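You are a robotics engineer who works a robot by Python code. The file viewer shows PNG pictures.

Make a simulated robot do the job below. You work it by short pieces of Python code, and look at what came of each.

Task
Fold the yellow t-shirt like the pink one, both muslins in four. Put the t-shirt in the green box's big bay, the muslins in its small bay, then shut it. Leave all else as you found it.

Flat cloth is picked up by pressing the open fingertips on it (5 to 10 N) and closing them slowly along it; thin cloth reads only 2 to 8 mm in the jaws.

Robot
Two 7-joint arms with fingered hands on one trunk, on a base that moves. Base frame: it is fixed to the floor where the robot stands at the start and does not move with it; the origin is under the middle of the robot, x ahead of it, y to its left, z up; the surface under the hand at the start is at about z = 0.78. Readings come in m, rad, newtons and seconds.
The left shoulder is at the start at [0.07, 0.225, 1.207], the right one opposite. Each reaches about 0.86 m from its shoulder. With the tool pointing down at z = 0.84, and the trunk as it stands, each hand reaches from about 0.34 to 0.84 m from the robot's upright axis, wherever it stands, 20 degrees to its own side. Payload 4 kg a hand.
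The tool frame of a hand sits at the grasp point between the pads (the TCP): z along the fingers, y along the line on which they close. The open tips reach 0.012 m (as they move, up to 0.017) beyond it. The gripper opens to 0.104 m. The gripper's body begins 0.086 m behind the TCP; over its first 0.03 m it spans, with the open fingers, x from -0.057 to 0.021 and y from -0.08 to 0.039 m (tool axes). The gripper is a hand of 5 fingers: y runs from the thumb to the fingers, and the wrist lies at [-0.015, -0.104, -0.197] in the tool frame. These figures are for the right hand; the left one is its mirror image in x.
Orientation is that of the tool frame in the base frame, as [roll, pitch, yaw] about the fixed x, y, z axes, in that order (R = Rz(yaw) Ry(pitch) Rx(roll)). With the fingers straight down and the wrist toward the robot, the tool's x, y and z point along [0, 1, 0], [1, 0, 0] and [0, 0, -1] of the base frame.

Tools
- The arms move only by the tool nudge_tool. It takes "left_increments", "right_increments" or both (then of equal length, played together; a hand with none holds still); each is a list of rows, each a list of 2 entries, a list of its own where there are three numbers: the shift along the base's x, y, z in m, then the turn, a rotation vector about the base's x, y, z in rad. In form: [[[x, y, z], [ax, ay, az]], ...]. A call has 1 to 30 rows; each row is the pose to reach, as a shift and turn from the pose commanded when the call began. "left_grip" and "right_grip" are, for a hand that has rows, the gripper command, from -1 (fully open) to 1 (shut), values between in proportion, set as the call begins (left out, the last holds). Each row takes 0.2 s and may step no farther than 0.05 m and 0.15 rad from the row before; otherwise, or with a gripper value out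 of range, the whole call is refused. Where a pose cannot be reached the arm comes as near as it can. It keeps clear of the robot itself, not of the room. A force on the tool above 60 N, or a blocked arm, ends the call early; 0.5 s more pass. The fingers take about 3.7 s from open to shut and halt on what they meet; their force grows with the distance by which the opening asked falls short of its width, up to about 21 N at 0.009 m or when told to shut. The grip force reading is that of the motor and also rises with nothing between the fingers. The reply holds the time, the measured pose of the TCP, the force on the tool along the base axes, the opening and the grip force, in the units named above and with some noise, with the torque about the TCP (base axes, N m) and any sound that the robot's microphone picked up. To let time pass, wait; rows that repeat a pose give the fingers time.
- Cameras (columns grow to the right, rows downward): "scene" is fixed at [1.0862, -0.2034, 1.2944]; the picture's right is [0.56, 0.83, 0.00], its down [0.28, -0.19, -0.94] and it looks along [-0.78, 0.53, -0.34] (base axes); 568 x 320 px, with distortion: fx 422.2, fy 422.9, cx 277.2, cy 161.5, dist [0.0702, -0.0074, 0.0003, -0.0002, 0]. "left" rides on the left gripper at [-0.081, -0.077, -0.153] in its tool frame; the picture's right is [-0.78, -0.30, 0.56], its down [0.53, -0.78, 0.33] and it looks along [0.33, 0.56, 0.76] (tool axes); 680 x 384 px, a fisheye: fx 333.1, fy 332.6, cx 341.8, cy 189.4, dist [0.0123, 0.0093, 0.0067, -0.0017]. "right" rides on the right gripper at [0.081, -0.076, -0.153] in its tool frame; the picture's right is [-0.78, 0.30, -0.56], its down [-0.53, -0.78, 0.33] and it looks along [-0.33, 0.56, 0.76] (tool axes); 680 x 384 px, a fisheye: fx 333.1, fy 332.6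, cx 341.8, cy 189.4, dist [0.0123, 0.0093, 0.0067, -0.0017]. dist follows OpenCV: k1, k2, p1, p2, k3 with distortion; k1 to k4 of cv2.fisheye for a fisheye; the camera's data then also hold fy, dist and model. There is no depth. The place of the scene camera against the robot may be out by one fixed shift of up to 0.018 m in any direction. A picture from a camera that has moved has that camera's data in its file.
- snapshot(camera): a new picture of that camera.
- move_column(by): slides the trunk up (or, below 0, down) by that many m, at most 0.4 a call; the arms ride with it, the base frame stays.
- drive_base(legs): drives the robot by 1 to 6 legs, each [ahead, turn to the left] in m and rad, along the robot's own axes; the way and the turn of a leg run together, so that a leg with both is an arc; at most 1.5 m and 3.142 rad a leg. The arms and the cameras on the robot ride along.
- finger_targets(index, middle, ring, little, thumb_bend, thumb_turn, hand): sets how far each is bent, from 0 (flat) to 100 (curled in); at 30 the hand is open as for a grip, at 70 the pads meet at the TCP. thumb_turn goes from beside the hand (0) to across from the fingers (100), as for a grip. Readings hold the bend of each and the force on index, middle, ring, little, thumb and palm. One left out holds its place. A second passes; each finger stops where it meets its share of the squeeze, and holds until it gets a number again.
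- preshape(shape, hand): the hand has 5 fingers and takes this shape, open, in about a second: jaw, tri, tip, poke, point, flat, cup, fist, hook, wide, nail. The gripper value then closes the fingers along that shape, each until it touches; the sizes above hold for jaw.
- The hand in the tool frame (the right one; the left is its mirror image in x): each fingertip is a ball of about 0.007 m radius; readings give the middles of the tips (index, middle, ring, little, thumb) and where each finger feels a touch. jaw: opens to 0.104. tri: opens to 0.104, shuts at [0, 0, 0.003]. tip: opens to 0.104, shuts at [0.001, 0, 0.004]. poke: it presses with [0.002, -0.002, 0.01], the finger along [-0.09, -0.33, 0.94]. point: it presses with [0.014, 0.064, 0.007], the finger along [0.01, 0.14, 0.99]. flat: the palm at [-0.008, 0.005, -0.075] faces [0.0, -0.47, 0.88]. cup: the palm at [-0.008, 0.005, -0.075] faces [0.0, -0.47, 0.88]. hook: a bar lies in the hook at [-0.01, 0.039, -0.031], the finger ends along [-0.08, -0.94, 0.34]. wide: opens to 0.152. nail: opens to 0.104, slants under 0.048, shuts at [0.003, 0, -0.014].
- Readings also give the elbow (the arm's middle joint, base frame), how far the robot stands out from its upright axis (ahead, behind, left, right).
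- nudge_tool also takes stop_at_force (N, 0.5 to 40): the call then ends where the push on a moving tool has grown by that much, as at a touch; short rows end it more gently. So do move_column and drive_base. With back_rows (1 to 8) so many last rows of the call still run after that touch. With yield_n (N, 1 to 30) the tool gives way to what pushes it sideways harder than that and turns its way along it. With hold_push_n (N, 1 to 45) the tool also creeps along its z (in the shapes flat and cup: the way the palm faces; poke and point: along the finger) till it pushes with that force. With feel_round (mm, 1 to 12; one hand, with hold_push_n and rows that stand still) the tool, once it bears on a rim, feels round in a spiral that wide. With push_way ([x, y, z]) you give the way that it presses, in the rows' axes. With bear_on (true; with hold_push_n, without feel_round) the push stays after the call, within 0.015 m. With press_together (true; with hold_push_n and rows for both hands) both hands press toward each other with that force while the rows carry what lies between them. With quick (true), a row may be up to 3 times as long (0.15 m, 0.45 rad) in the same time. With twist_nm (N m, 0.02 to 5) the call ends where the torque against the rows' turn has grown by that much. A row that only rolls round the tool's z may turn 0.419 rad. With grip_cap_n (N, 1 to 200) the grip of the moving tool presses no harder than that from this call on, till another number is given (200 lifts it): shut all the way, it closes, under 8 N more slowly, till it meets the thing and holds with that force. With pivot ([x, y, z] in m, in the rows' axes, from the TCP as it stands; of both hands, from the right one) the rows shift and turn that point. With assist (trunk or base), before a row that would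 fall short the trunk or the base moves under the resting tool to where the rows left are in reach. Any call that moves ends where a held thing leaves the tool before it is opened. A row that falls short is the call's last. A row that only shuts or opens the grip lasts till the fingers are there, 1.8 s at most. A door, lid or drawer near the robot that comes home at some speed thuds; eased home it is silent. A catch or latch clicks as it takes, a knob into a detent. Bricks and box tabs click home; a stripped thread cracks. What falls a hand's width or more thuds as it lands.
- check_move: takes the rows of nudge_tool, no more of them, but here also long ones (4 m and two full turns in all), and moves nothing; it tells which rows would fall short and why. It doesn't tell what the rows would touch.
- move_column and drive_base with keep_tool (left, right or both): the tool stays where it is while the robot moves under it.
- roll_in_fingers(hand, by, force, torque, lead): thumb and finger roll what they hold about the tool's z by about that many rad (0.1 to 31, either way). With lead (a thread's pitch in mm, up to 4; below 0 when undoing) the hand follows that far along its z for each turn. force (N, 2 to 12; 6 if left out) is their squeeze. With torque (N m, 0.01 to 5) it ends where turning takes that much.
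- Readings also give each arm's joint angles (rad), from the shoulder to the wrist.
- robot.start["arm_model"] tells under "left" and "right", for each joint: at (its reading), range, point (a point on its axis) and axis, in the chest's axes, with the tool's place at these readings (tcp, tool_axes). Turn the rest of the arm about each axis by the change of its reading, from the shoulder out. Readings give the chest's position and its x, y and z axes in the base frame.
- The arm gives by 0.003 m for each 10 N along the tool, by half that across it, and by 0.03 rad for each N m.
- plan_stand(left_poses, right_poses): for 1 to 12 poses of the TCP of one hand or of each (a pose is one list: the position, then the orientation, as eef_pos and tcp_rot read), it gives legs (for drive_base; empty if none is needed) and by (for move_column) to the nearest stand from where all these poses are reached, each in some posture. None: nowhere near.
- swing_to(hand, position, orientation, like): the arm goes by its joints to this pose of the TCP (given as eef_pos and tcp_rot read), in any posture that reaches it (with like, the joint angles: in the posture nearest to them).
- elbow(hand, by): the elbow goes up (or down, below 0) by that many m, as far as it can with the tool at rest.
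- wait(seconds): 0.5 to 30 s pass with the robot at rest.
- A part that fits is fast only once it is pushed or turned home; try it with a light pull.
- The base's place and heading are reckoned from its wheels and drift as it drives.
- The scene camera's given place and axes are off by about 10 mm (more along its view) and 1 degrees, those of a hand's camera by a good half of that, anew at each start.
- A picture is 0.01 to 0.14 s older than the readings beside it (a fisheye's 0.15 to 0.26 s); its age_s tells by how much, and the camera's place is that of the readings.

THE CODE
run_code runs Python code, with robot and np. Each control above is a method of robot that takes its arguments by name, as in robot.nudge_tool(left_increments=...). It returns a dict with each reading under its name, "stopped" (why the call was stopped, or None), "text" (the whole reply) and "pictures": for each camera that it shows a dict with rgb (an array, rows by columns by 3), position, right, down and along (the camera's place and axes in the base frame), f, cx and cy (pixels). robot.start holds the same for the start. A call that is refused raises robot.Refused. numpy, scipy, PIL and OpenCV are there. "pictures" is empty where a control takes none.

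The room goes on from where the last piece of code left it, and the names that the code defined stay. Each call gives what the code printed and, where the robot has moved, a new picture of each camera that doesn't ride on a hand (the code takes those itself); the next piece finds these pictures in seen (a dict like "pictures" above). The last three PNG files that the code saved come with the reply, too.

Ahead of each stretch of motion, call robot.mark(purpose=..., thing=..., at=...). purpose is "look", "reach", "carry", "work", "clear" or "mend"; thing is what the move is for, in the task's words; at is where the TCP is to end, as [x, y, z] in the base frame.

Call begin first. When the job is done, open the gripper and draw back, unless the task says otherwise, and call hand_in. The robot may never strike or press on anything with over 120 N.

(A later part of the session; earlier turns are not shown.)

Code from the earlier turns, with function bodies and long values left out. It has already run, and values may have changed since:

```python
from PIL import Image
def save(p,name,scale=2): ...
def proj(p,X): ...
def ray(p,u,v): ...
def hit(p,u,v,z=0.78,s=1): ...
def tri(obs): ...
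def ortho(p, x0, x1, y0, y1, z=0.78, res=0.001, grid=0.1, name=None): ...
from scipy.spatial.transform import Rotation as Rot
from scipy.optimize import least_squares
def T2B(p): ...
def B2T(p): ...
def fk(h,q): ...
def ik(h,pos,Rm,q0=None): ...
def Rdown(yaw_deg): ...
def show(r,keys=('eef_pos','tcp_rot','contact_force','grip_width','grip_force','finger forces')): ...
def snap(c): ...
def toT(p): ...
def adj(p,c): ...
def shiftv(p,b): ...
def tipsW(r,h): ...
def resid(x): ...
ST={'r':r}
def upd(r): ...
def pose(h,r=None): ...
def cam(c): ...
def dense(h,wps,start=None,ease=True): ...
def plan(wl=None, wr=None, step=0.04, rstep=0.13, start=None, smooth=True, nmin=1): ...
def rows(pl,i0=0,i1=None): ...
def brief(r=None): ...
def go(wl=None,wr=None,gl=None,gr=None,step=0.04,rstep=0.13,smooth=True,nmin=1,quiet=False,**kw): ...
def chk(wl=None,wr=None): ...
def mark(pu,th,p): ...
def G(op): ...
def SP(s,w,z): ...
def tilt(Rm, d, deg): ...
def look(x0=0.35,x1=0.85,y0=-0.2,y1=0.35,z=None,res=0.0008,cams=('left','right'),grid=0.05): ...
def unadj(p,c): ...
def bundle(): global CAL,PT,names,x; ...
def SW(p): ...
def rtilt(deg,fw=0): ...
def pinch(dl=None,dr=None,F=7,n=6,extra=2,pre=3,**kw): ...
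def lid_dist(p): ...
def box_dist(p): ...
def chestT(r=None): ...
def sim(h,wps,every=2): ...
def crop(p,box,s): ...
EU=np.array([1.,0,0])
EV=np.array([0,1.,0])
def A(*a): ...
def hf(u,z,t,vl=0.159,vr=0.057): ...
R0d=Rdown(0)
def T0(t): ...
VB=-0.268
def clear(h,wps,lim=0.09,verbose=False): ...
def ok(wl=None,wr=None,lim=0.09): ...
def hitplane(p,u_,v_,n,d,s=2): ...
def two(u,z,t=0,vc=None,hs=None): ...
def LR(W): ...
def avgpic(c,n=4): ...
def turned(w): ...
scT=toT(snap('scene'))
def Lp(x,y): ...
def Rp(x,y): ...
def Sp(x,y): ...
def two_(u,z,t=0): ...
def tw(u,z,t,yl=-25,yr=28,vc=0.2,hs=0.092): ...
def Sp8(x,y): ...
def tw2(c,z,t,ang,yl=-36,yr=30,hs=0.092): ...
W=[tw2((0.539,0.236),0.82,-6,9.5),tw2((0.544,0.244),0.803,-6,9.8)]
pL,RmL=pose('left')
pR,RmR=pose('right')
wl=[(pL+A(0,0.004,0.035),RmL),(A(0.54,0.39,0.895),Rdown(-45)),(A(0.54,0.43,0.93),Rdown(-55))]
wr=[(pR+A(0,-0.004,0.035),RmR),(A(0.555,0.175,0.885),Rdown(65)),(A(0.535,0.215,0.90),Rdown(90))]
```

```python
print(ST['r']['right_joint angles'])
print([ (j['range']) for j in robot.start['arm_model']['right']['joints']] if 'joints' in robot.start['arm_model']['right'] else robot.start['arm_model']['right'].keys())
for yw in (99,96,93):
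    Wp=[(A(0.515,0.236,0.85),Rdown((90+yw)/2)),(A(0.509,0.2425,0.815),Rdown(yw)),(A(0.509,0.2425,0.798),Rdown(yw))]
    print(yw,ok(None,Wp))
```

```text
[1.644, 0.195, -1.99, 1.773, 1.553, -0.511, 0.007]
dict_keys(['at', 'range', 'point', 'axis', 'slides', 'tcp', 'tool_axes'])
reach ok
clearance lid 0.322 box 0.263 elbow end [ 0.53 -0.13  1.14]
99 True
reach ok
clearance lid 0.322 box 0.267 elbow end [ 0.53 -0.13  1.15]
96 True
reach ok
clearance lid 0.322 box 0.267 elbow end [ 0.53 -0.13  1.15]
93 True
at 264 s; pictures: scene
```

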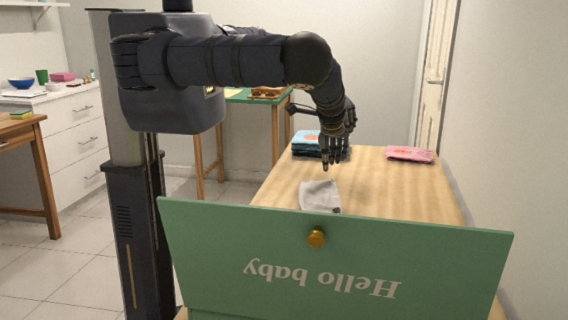

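```python
yw=99
Wp=[(A(0.515,0.236,0.85),Rdown(95)),(A(0.509,0.2425,0.815),Rdown(yw)),(A(0.509,0.2425,0.798),Rdown(yw))]
mark('reach','white muslin',A(0.509,0.2425,0.794))
r=go(None,Wp,step=0.025)
p,Rm=pose('right')
if np.linalg.norm(p-Wp[-1][0])<0.004:
    r=pinch(None,A(0,0,0),F=7,pre=4,n=6)
    mark('work','white muslin',A(0.56,0.215,0.945))
    Wl=[(A(0.51,0.2425,0.84),Rdown(98)),(A(0.52,0.238,0.90),Rdown(95)),(A(0.56,0.215,0.945),Rdown(85))]
    if ok(None,Wl):
        r=go(None,Wl,step=0.02)
        ps=look(0.40,0.68,0.05,0.41,z=0.785,res=0.0006)
        sc=np.mean([snap('scene')['rgb'].astype(float) for _ in range(4)],0).astype(np.uint8)
        Image.fromarray(sc[120:220,280:390]).resize((1100,1000),Image.BICUBIC).save('o.png')
```

```text
t 265.8 stopped None chest z 1.2075
  left p [0.5402 0.4298 0.9301] y [ 0.58 -0.82  0.  ] z [-0. -0. -1.] F [-0.2 -2.6  0.7] w 0.0304 gf 0.1 ff [0.1, 0.1, 0.0, 0.0, 0.0, 0.0] elb [0.22 0.65 1.2 ]
  right p [0.5082 0.2422 0.798 ] y [-0.16  0.99 -0.  ] z [-0. -0. -1.] F [-0.3 -1.5  1.5] w 0.0378 gf 0.1 ff [0.0, 0.0, 0.1, 0.0, 0.0, 0.0] elb [ 0.53 -0.13  1.14]
   ["right joints allow a turn about the tool's z of: [0.0, 0.0]"]
t 271.0 stopped None chest z 1.2075
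  left p [0.5398 0.4297 0.9304] y [ 0.58 -0.82  0.  ] z [-0. -0. -1.] F [-0.3 -2.2  0.6] w 0.0304 gf 0.0 ff [0.0, 0.0, 0.1, 0.0, 0.0, 0.0] elb [0.22 0.65 1.2 ]
  right p [0.5088 0.2424 0.7938] y [-0.16  0.99  0.  ] z [ 0.  0. -1.] F [ 0.1 -3.1  5.6] w 0.0 gf 20.4 ff [0.0, 0.1, 0.0, 0.0, 0.0, 0.0] elb [ 0.53 -0.13  1.14]
   ["right joints allow a turn about the tool's z of: [0.0, 0.0]"]
reach ok
clearance lid 0.330 box 0.259 elbow end [ 0.53 -0.18  1.25]
t 273.3 stopped None chest z 1.2072
  left p [0.5403 0.4298 0.93  ] y [ 0.58 -0.82  0.  ] z [-0. -0. -1.] F [-0.1 -2.2  0.9] w 0.0304 gf 0.1 ff [0.0, 0.0, 0.1, 0.1, 0.0, 0.0] elb [0.22 0.65 1.2 ]
  right p [0.5597 0.214  0.942 ] y [0.09 1.   0.  ] z [-0.  0. -1.] F [-0.9 -1.3  0. ] w 0.0 gf 21.3 ff [0.0, 0.0, 0.0, 0.0, 0.0, 0.0] elb [ 0.53 -0.18  1.24]
   ["right joints allow a turn about the tool's z of: [0.0, -2.094]"]
at 275 s; pictures: scene, l.png, r.png, o.png
```

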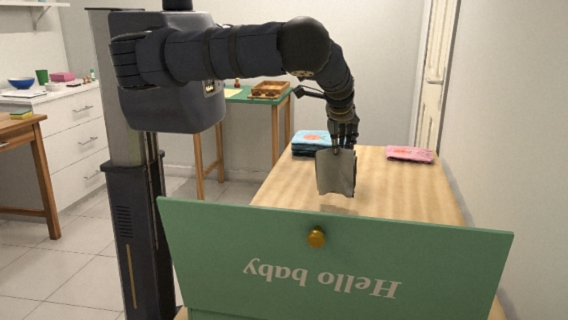

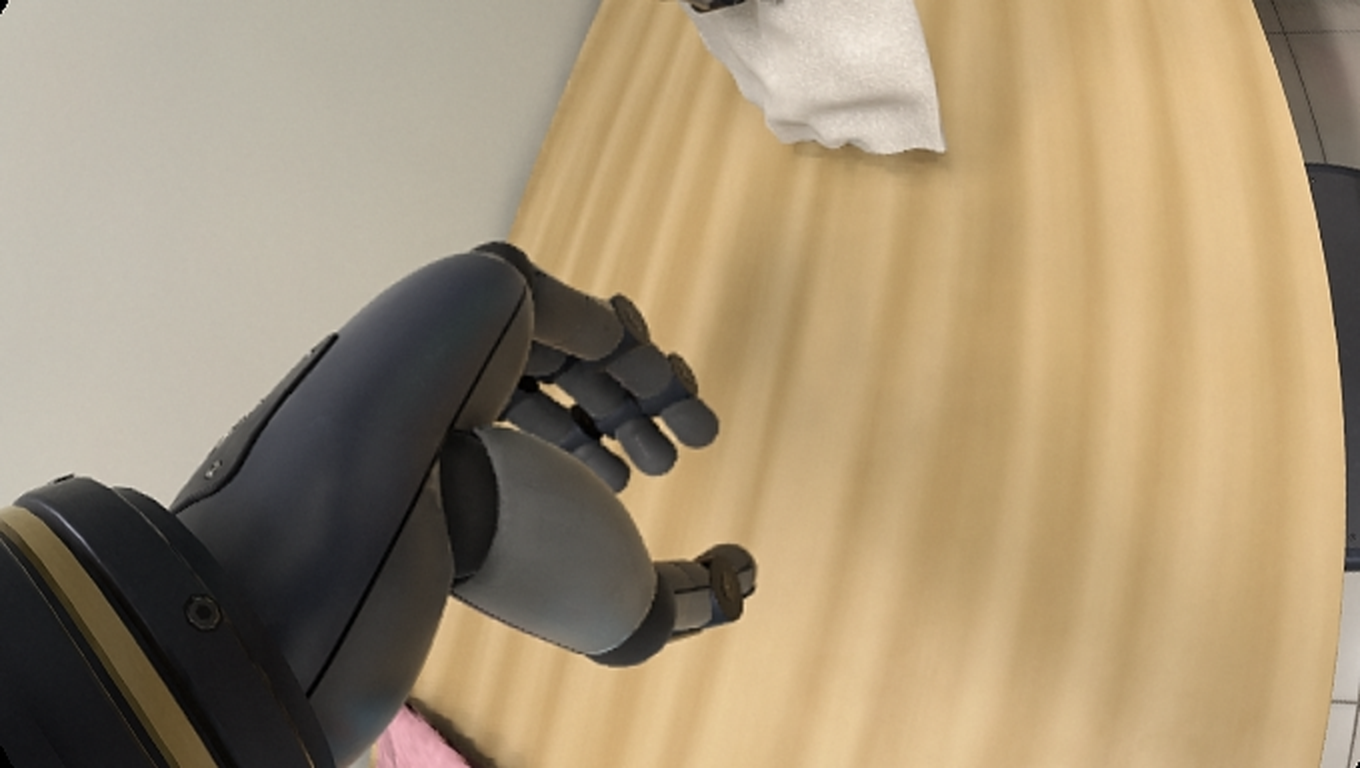

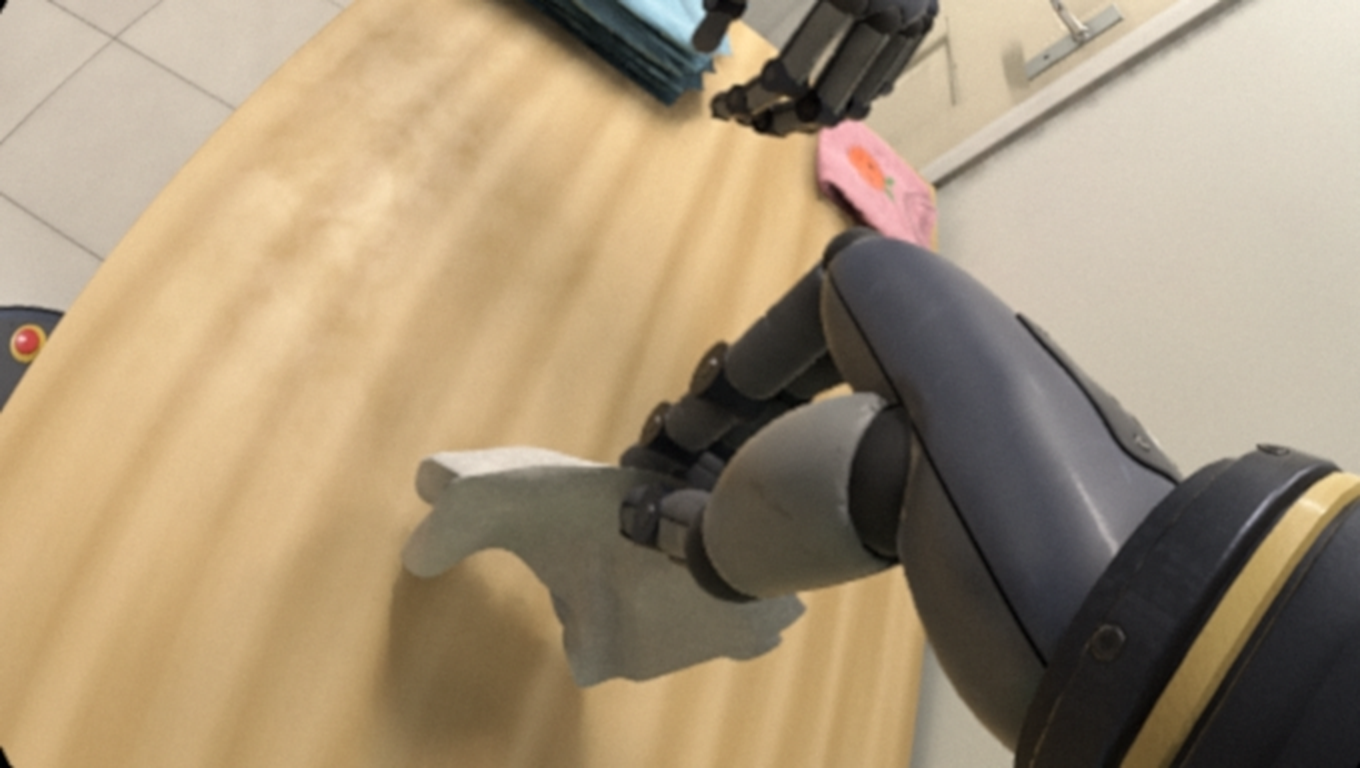

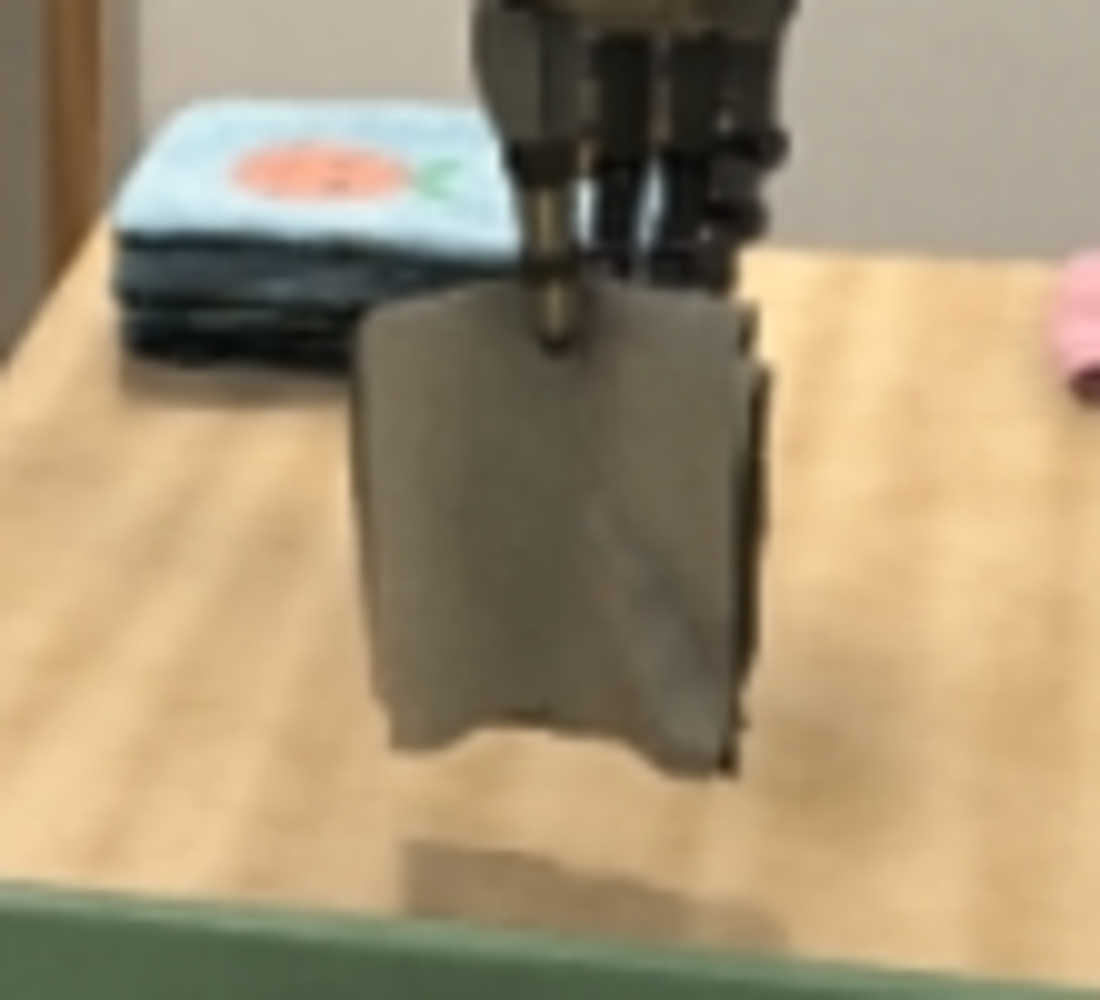

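```python
W1=[(A(0.74,0.04,0.99),tilt(Rdown(45),-EU,8)),(A(0.84,-0.15,0.998),tilt(Rdown(10),-EU,20)),(A(0.862,VB,0.975),T0(28)),(A(0.862,VB,0.93),T0(29))]
if ok(None,W1):
    mark('carry','white muslin',A(0.662,VB,0.84))
    r=go(None,W1,step=0.035)
    ps=look(0.70,0.9,-0.42,-0.1,z=0.862,cams=('right',),res=0.0005)
```

```text
reach ok
clearance lid 0.113 box 0.190 elbow end [ 0.4  -0.39  1.15]
t 279.1 stopped None chest z 1.2097
  left p [0.54   0.43   0.9301] y [ 0.58 -0.82  0.  ] z [-0. -0. -1.] F [-0.  -0.8  1.7] w 0.0304 gf 0.0 ff [0.1, 0.1, 0.0, 0.0, 0.1, 0.1] elb [0.22 0.65 1.2 ]
  right p [ 0.8613 -0.2675  0.9297] y [0.88 0.   0.48] z [ 0.48 -0.   -0.88] F [ 0.2  0.2 -0.8] w 0.0 gf 20.5 ff [0.0, 0.1, 0.0, 0.0, 0.0, 0.1] elb [ 0.4  -0.39  1.16]
   ["right joints allow a turn about the tool's z of: [2.443, -1.571]"]
at 279 s; pictures: scene, r.png, o.png
```

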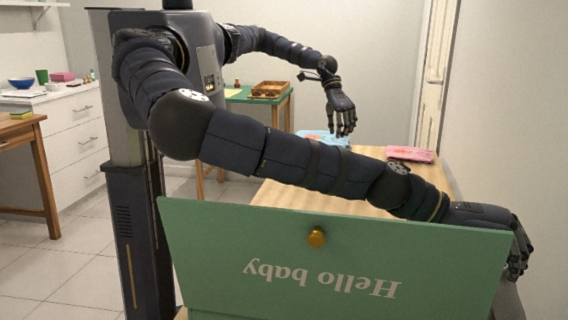

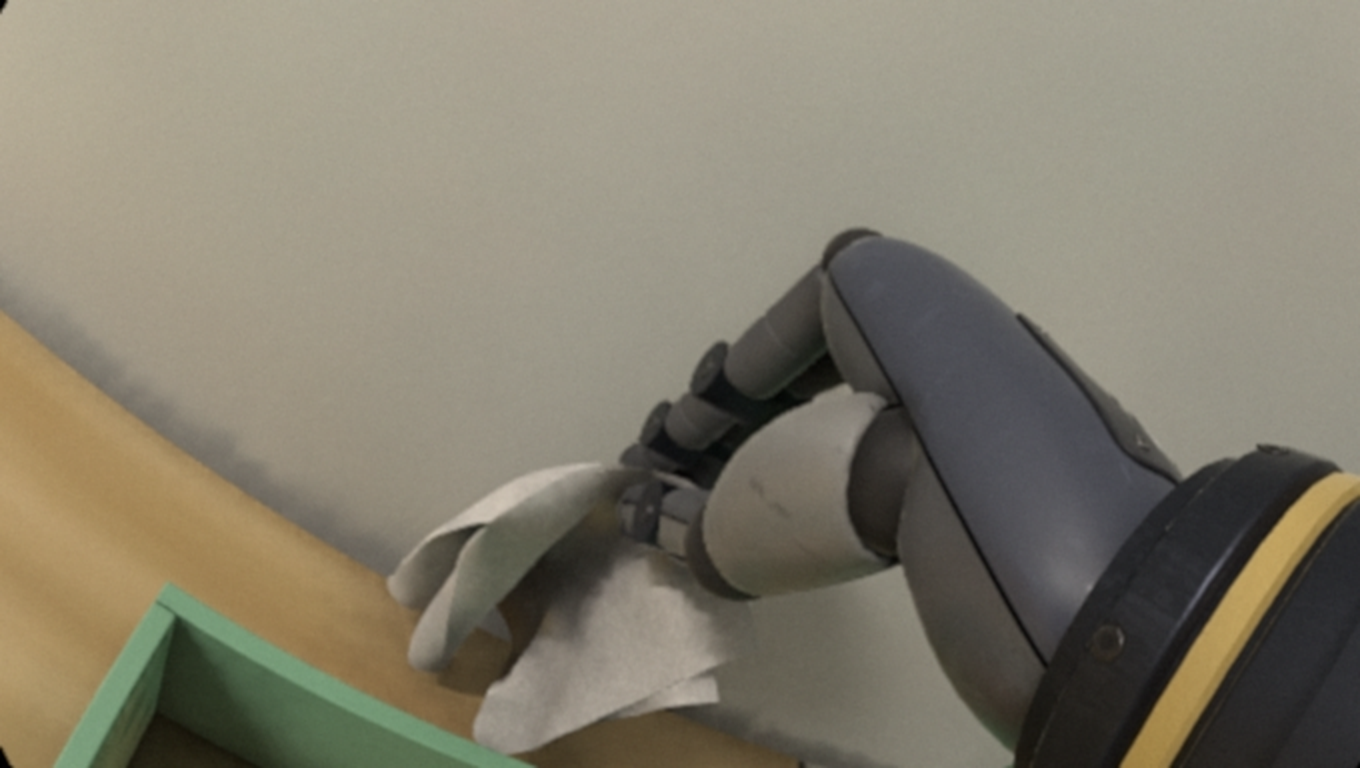

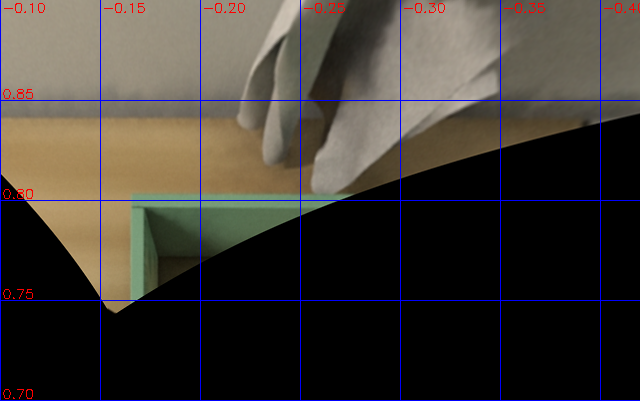

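```python
W2=[(A(0.80,VB,0.902),T0(23)),(A(0.74,VB,0.88),T0(16)),(A(0.70,VB,0.868),T0(12)),(A(0.675,VB,0.856),T0(8))]
if ok(None,W2,0.085):
    r=go(None,W2,step=0.018)
    ps=look(0.55,0.85,-0.42,-0.12,z=0.81,cams=('right',),res=0.0005)
```

```text
reach ok
clearance lid 0.100 box 0.175 elbow end [ 0.32 -0.44  1.18]
t 283.3 stopped None chest z 1.2068
  left p [0.5402 0.4297 0.9302] y [ 0.58 -0.82  0.  ] z [-0. -0. -1.] F [-0.1 -0.6  1.1] w 0.0304 gf 0.0 ff [0.0, 0.0, 0.0, 0.0, 0.0, 0.1] elb [0.22 0.65 1.2 ]
  right p [ 0.6754 -0.2676  0.8555] y [ 0.99 -0.    0.14] z [ 0.14 -0.   -0.99] F [0.3 1.1 0.2] w 0.0 gf 20.9 ff [0.0, 0.1, 0.0, 0.1, 0.0, 0.1] elb [ 0.31 -0.44  1.18]
   ["right joints allow a turn about the tool's z of: [2.443, -0.349]"]
at 283 s; pictures: scene, r.png, o.png
```

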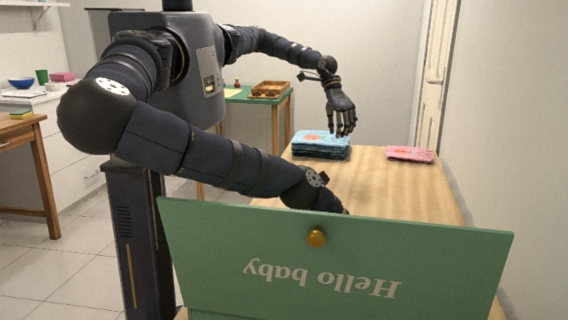

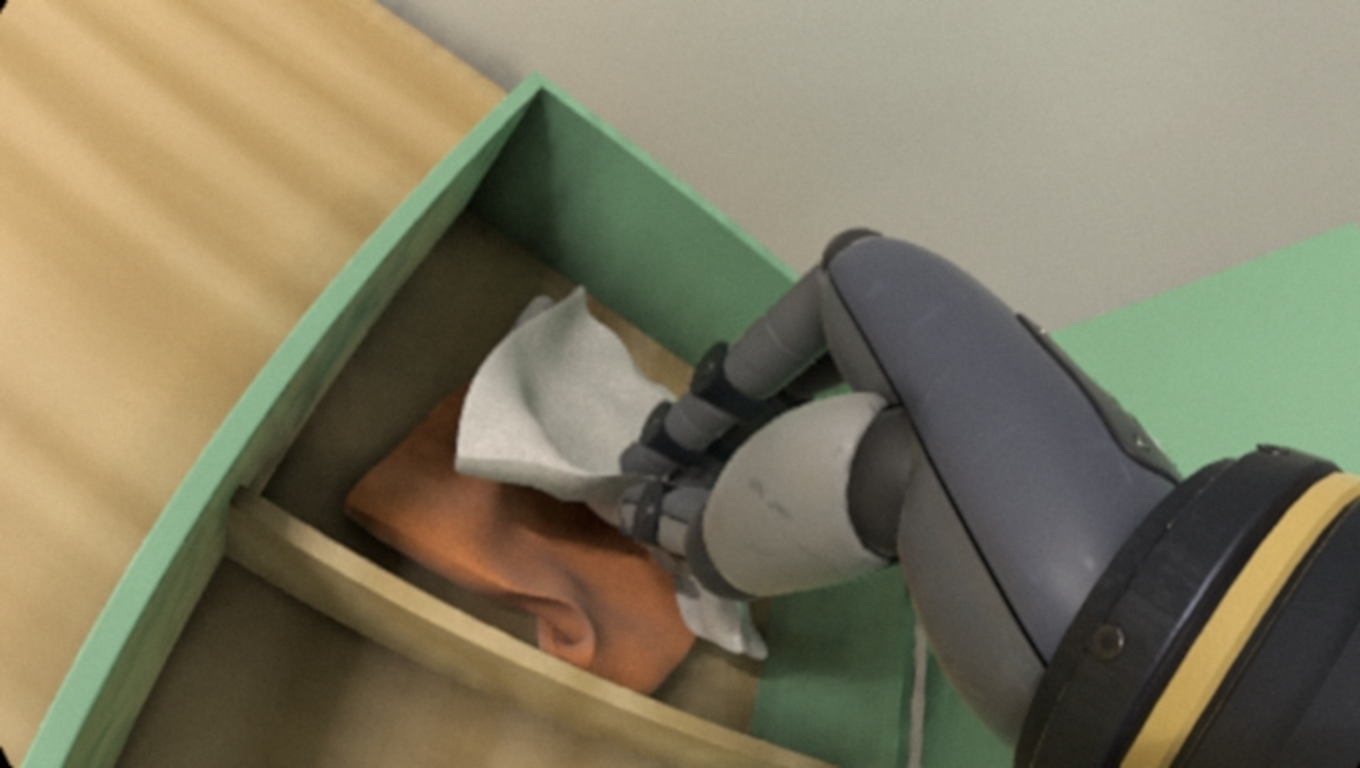

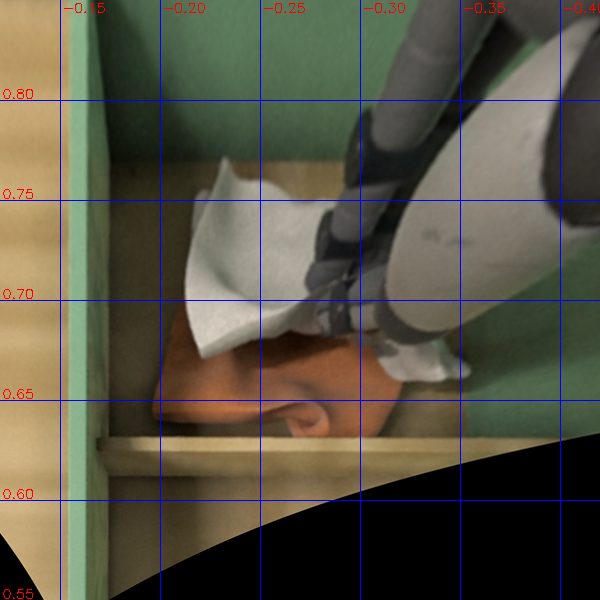

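```python
W3=[(A(0.664,VB,0.846),T0(6)),(A(0.661,VB,0.834),T0(4))]
r=go(None,W3,step=0.01,quiet=True)
brief(r)
mark('clear','white muslin',A(0.68,VB+0.01,0.95))
r=go(None,[(A(0.666,VB,0.832),T0(3))],gr=G(0.024),nmin=5,quiet=True)
print(r['right_grip_width'],r['right_grip_force'])
W4=[(A(0.671,VB,0.865),T0(2)),(A(0.675,VB+0.005,0.95),R0d)]
if ok(None,W4,0.085):
    r=go(None,W4,step=0.025)
    ps=look(0.55,0.85,-0.42,-0.12,z=0.805,cams=('right',),res=0.0005)
```

```text
t 284.2 stopped None chest z 1.2081
  left p [0.5404 0.4298 0.93  ] y [ 0.58 -0.82  0.  ] z [-0. -0. -1.] F [-0.2 -0.6  1.1] w 0.0304 gf 0.1 ff [0.0, 0.0, 0.1, 0.0, 0.0, 0.0] elb [0.22 0.65 1.2 ]
  right p [ 0.6613 -0.269   0.8337] y [ 1.   -0.    0.07] z [ 0.07 -0.   -1.  ] F [-0.8 -0.5 -0.4] w 0.0 gf 21.0 ff [0.1, 0.0, 0.0, 0.0, 0.0, 0.0] elb [ 0.32 -0.44  1.18]
   ["right joints allow a turn about the tool's z of: [2.443, -0.349]"]
0.025 0.0
reach ok
clearance lid 0.097 box 0.162 elbow end [ 0.31 -0.44  1.21]
t 287.2 stopped None chest z 1.209
  left p [0.5402 0.4298 0.9301] y [ 0.58 -0.82  0.  ] z [-0. -0. -1.] F [ 0.  -1.1  1.1] w 0.0304 gf 0.0 ff [0.0, 0.0, 0.1, 0.0, 0.0, 0.0] elb [0.22 0.65 1.2 ]
  right p [ 0.6744 -0.2632  0.9496] y [1. 0. 0.] z [ 0. -0. -1.] F [-0.7 -1.1  0. ] w 0.025 gf 0.0 ff [0.0, 0.1, 0.0, 0.0, 0.0, 0.1] elb [ 0.31 -0.44  1.21]
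   ["right joints allow a turn about the tool's z of: [2.443, -3.316]"]
at 287 s; pictures: scene, r.png, o.png
```

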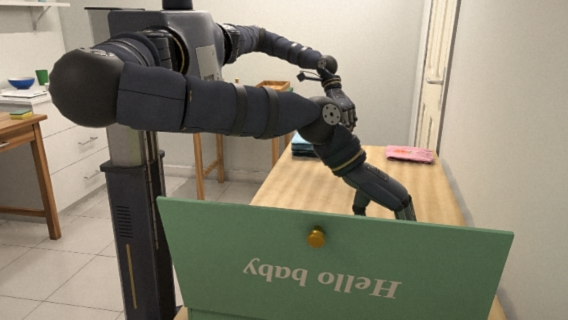

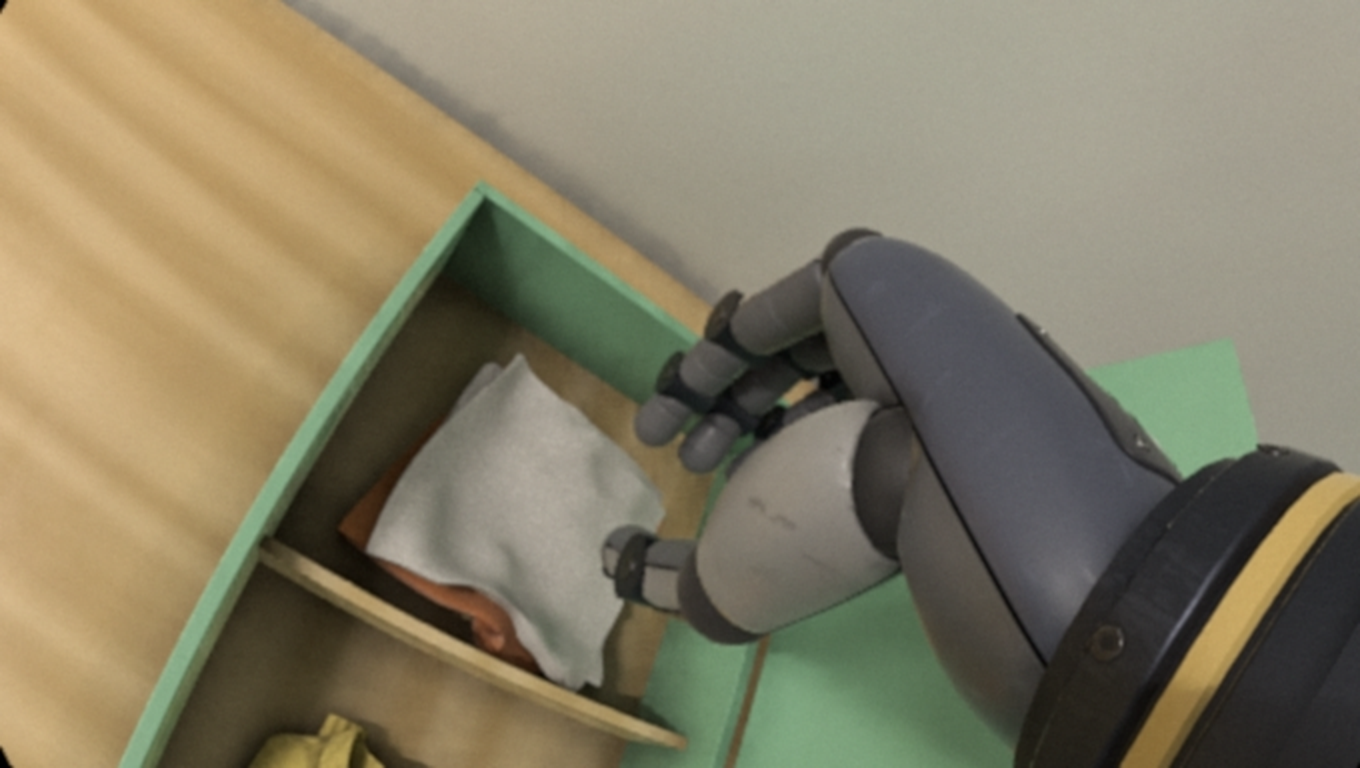

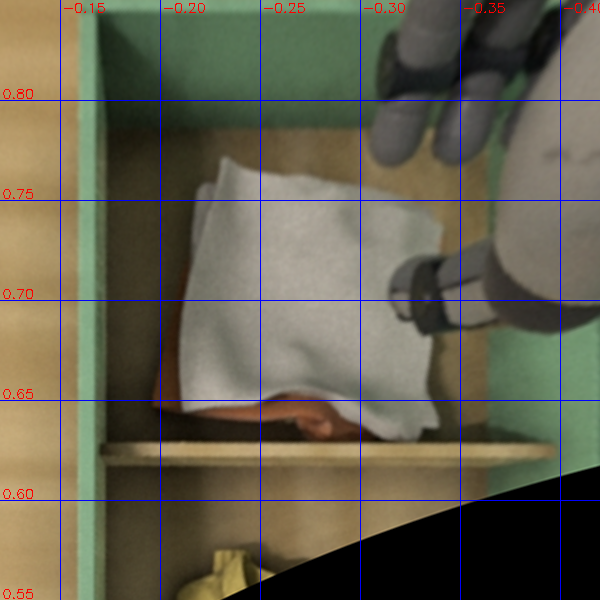

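```python
am=robot.start['arm_model']['right']
print(np.round(am['range'],2)); print(ST['r']['right_joint angles'])
sc=np.mean([snap('scene')['rgb'].astype(float) for _ in range(6)],0).astype(np.uint8)
Image.fromarray(sc[205:265,285:350]).resize((975,900),Image.BICUBIC).save('s.png')
Image.fromarray(sc).resize((1420,800),Image.BICUBIC).save('o.png')
pr_=avgpic('right'); save(pr_,'r.png')
```

```text
[[-1.15  2.97]
 [-0.4   2.57]
 [-2.57  2.57]
 [ 0.03  2.51]
 [-2.86  2.86]
 [-2.01  2.01]
 [-3.    3.  ]]
[1.651, 1.29, -1.862, 1.915, 1.035, -0.874, 0.853]
at 287 s; pictures: s.png, o.png, r.png
```

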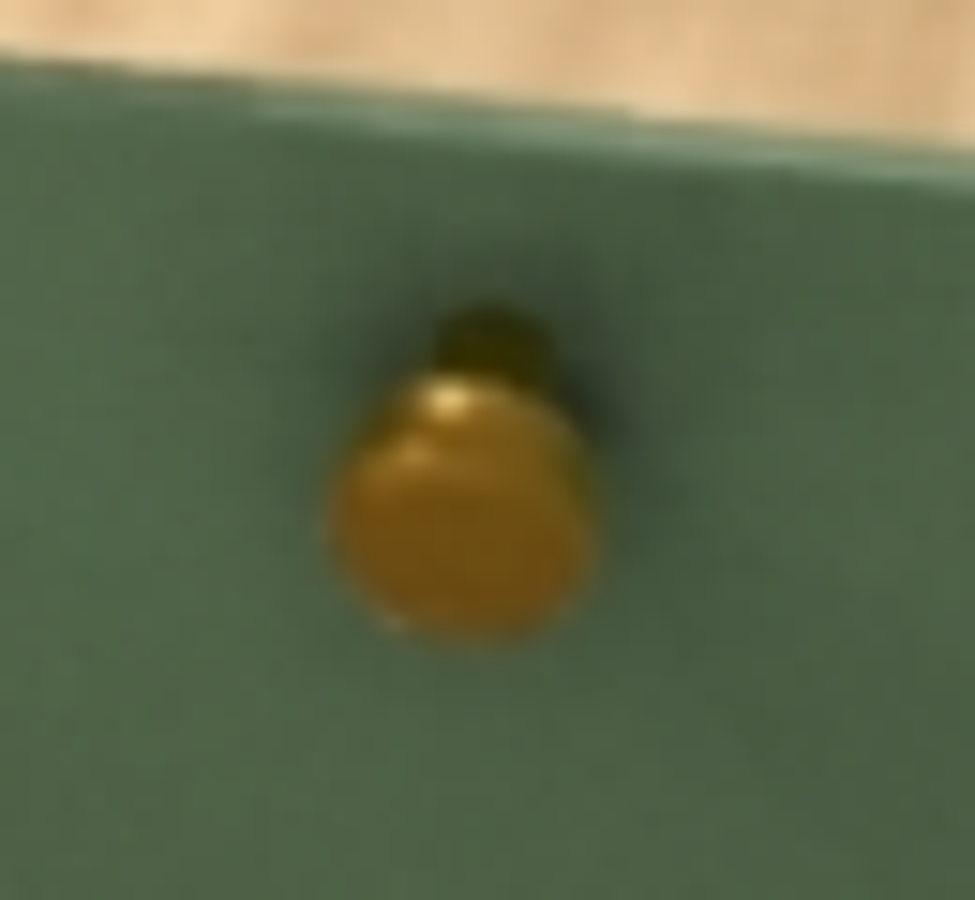

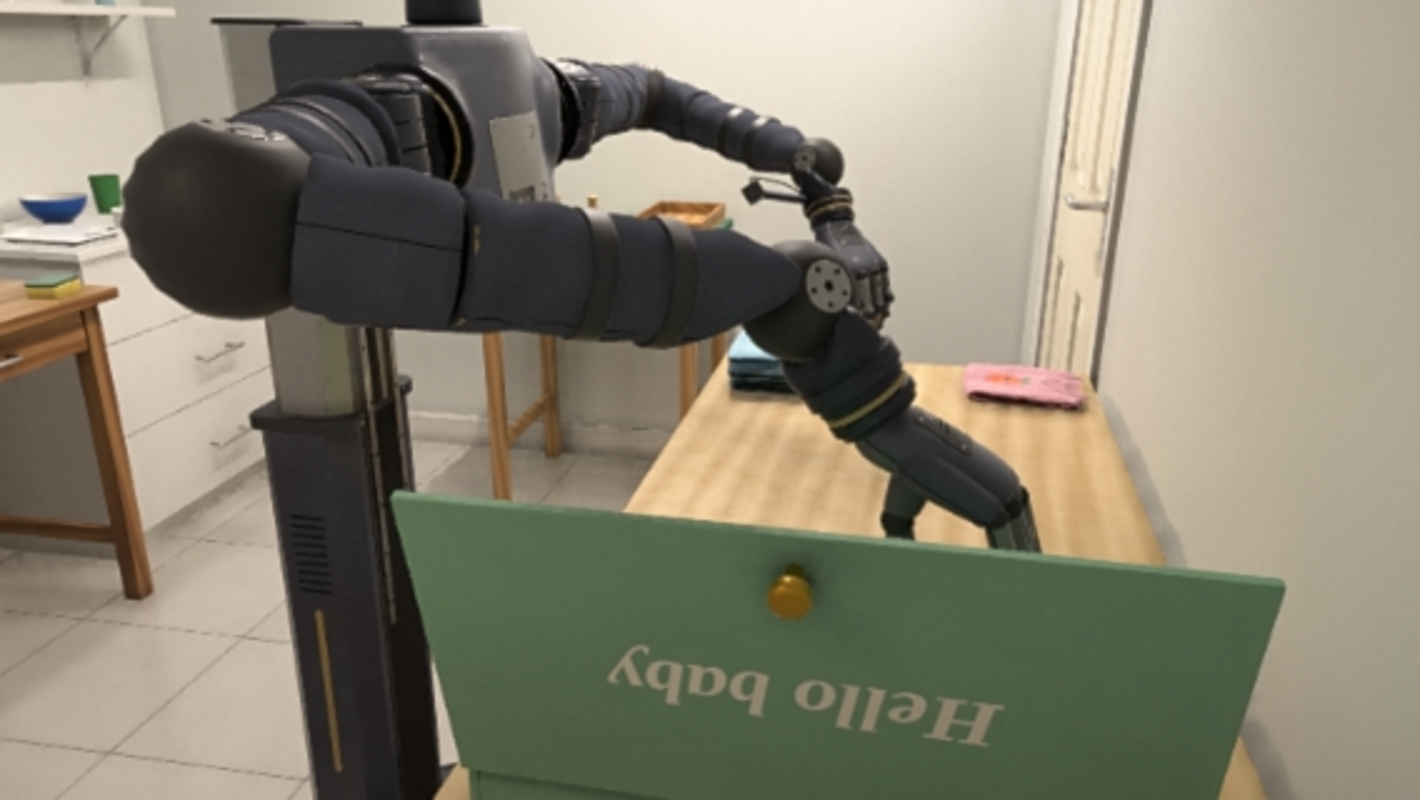

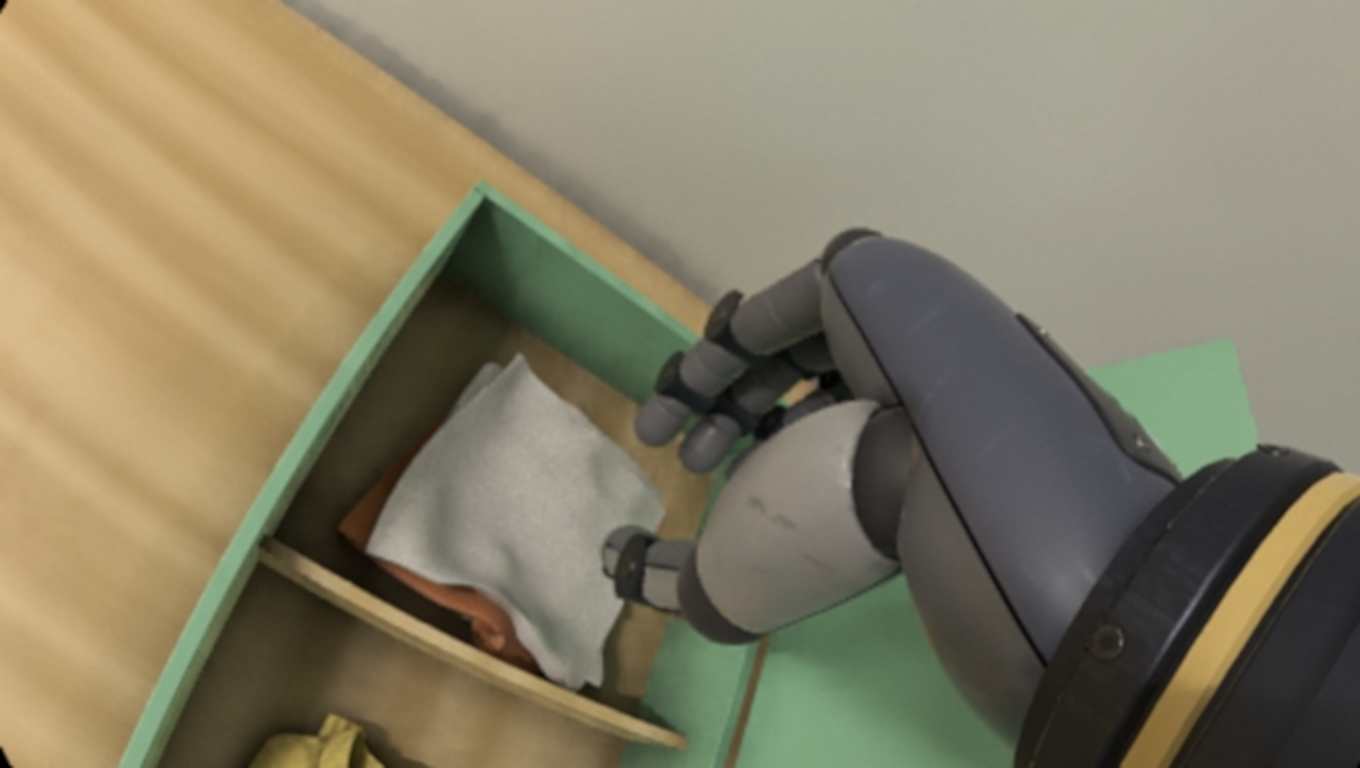

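```python
def hit_u(p,x,y,s,u):
    w=ray(p,(x+.5)/s-.5,(y+.5)/s-.5); t=(u-p['position'][0])/w[0]; return p['position']+t*w
print('far top corner (inner), u=.802',hit_u(pr_,1232,339,2,0.802), tri([(pr_,1232,339,2),(scT,1281,579,2.5)]))
print('box far-left top corner',hit(pr_,481,182,0.862,2))
for px in [(765,645),(730,765),(755,645),(720,765)]: print(px,hit(pr_,px[0],px[1],0.862,2))
print('near top corner scene',hit_u(scT,392,494,2.5,0.381),'far',hit_u(scT,1285,586,2.5,0.802),'hinge near',hit_u(scT,462,768,2.5,0.381))
# project the known right fingers to see the scene camera's offset
for nm,q in [('wrist',None)]:
    p,Rm=pose('right'); w=p+Rm@np.array([-0.015,-0.104,-0.197]); print('wrist',w,np.ravel(proj(scT,w[None]))*2.5,'elbow',np.ravel(proj(scT,B2T(ST['r']['right_elbow'])[None]))*2.5)
p,Rm=pose('left'); w=p+Rm@np.array([0.015,-0.104,-0.197]); print('lwrist',np.ravel(proj(scT,w[None]))*2.5)
```

```text
far top corner (inner), u=.802 [ 0.802  -0.4366  1.0744] (array([ 0.8075, -0.4438,  1.073 ]), [0.0006959147983178301, 0.0006959147983175509])
box far-left top corner [ 0.8022 -0.1665  0.862 ]
(765, 645) [ 0.6753 -0.3847  0.862 ]
(730, 765) [ 0.6164 -0.3839  0.862 ]
(755, 645) [ 0.6732 -0.3789  0.862 ]
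(720, 765) [ 0.6151 -0.3785  0.862 ]
near top corner scene [ 0.381  -0.4143  1.0527] far [ 0.802 -0.465  1.08 ] hinge near [ 0.381  -0.362   0.8333]
wrist [ 0.5701 -0.2779  1.1465] [780.4104 284.6197] elbow [197.169  197.6253]
lwrist [814.2175 154.5923]
at 287 s; pictures: none, as the robot has not moved
```

```python
import copy
pR,RmR=pose('right'); pL,RmL=pose('left')
known=[(pR+RmR@np.array([-0.015,-0.104,-0.197]),(797,299),3.),(B2T(ST['r']['right_elbow']),(222,220),4.),(pL+RmL@np.array([0.015,-0.104,-0.197]),(818,162),2.),
       (A(0.381,-0.377,0.858),(471,772),3.),(A(0.893,0.78,0.78),(1092,372),30.)]
def camx(x):
    c=dict(scT); Rr=Rot.from_rotvec(x[3:6]).as_matrix(); c['position']=scT['position']+x[:3]
    for k in ('right','down','along'): c[k]=Rr@scT[k]
    return c
HV,HZ=-0.381,0.863
def lidpt(u,rad,off,th):
    e=A(0,np.cos(th),np.sin(th)); n=A(0,-np.sin(th),np.cos(th)); return A(u,HV,HZ)+rad*e+off*n
def res(x):
    c=camx(x); th,Lr,tk=x[6:9]; o=[]
    P=lambda q: (np.ravel(proj(c,q[None]))+.5)*2.5-.5
    for q,px,s in known: o+=list((P(q)-px)/s)
    o+=list((P(lidpt(0.381,Lr,tk,th))-(391,497))/1.5)
    o+=list((P(lidpt(0.802,Lr,tk,th))-(1285,587))/1.5)
    o+=list((P(lidpt(0.802,Lr,0,th))-(1281,579))/1.5)
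    o+=list((P(lidpt(0.381,0.003,tk,th))-(462,767))/3)
    o+=list(((np.ravel(proj(pr_,lidpt(0.802,Lr,0,th)[None]))+.5)*2-.5-(1232,339))/5)
    o+=list(x[:3]/0.015)+list(x[3:6]/0.017)+[(tk-0.008)/0.002,(Lr-0.217)/0.004]
    return np.array(o)
s=least_squares(res,np.r_[np.zeros(6),np.radians(107),0.217,0.008]); x=s.x
print(x.round(4),np.degrees(x[6])); print(res(x).round(1))
scC=camx(x); th0=x[6]; TK=x[8]
def hit_lid(c,px,py,off):
    w=ray(c,px,py); n=A(0,-np.sin(th0),np.cos(th0)); t=((lidpt(0,0,off,th0)-c['position'])@n)/(w@n); q=c['position']+t*w
    return q,(q-A(0,HV,HZ))@A(0,np.cos(th0),np.sin(th0))
print('stem base',hit_lid(scC,285+492/15-.5,205+350/15-.5,TK))
for h in (0.016,0.02,0.024): print('top face',h,hit_lid(scC,285+460/15-.5,205+545/15-.5,TK+h))
```

```text
[-0.0129 -0.0034  0.0106 -0.0013  0.0044 -0.0065  1.8083  0.2167  0.0054] 103.60741489800083
[ 0.2  0.9  0.4  0.8  0.2  0.3 -0.7 -2.  -0.2  0.1 -0.5  0.4 -0.1  0.   0.5 -0.4 -0.2  0.1 -0.9 -1.1 -0.9 -0.2  0.7 -0.1  0.3 -0.4 -1.3 -0.1]
stem base (array([ 0.5913, -0.4321,  1.0513]), np.float64(0.19508084957896646))
top face 0.016 (array([ 0.5909, -0.4462,  1.0413]), np.float64(0.18864350344721947))
top face 0.02 (array([ 0.5914, -0.451 ,  1.0442]), np.float64(0.1925437149779807))
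top face 0.024 (array([ 0.592 , -0.4558,  1.047 ]), np.float64(0.1964439265087419))
at 287 s; pictures: none, as the robot has not moved
```

```python
KR,KO=0.195,0.024
def knob(thd): return lidpt(0.591,KR,KO,np.radians(thd))
def RK(lean,yaw=0,t=0):
    Rm=Rdown(yaw)
    if t: Rm=tilt(Rm,-EU,t)
    return tilt(Rm,-EV,lean) if lean else Rm
def simq(wps,q=None):
    c,Rc=chestT(); q=np.array(ST['r']['right_joint angles']) if q is None else q; out=[]
    pl=plan(None,wps)['right']
    for i in range(len(pl[0])):
        q,e,er=ik('right',Rc.T@(pl[0][i]-c),Rc.T@pl[1][i].as_matrix(),q)
        pts=fk('right',q)[2]@Rc.T+c; out.append((pl[0][i],q.copy(),e,er,pts[3],pts[5]))
    return out
for lean,t in [(45,0),(45,20),(60,0),(60,20),(35,10)]:
    Rk=RK(lean,0,t); pre=knob(104)-0.045*Rk[:,2]
    W=[(A(0.66,-0.29,1.06),RK(lean*0.2,0,t*0.2)),(A(0.63,-0.39,1.135),RK(lean*0.6,0,t*0.6)),(pre+A(0,0.005,0.02),Rk),(knob(104),Rk)]+[(knob(a),RK(lean*a/104,0,t)) for a in (80,55,30,0)]
    o=simq(W); print(lean,t,'max err',max(k[2] for k in o).round(4),max(k[3] for k in o).round(3))
    j=int(np.argmin([np.linalg.norm(k[0]-knob(104)) for k in o])); print('  at knob q',o[j][1].round(2),'elb',o[j][4].round(2),'wr',o[j][5].round(2)); print('  end q',o[-1][1].round(2),'elb',o[-1][4].round(2))
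    ps_,Rs_=dense('right',W)
    t_=robot.check_move(right_increments=[[T2B(ps_[i]-ps_[0]).tolist(),T2B((Rs_[i]*Rs_[0].inv()).as_rotvec()).tolist()] for i in range(1,len(ps_))])['text']
    print('  ',[l for l in t_.split('\n') if 'fingertips' not in l][:3])
```

```text
45 0 max err 0.0 0.0
  at knob q [ 1.72  1.6  -1.82  1.17  2.57 -1.19 -0.4 ] elb [ 0.21 -0.46  1.21] wr [ 0.49 -0.61  1.18]
  end q [ 1.41  1.28 -1.86  2.23  0.6  -0.99  1.31] elb [ 0.31 -0.44  1.19]
   ['every row is in reach']
45 20 max err 0.0 0.0
  at knob q [ 2.04  1.87 -2.07  1.53  2.48 -0.78 -0.36] elb [ 0.14 -0.45  1.16] wr [ 0.43 -0.56  1.14]
  end q [ 1.58  1.28 -2.31  2.33 -0.15 -1.    1.85] elb [ 0.31 -0.44  1.2 ]
   ['every row is in reach']
60 0 max err 0.0001 0.001
  at knob q [ 0.54  1.51 -0.73  1.02  2.81 -1.32 -0.43] elb [ 0.23 -0.46  1.19] wr [ 0.49 -0.63  1.13]
  end q [ 0.38  1.15 -0.67  2.23  0.6  -1.21  0.95] elb [ 0.27 -0.43  1.08]
   ['every row is in reach']
60 20 max err 0.0 0.0
  at knob q [ 2.14  1.83 -2.26  1.36  2.81 -0.9  -0.44] elb [ 0.15 -0.45  1.16] wr [ 0.43 -0.59  1.11]
  end q [ 1.62  1.27 -2.35  2.33 -0.16 -1.    1.87] elb [ 0.31 -0.44  1.2 ]
   ['every row is in reach']
35 10 max err 0.0 0.0
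  at knob q [ 1.9   1.76 -1.9   1.45  2.33 -0.94 -0.31] elb [ 0.16 -0.46  1.19] wr [ 0.45 -0.57  1.18]
  end q [ 1.46  1.31 -2.02  2.3   0.24 -0.96  1.55] elb [ 0.3  -0.44  1.19]
   ['every row is in reach']
at 287 s; pictures: scene
```

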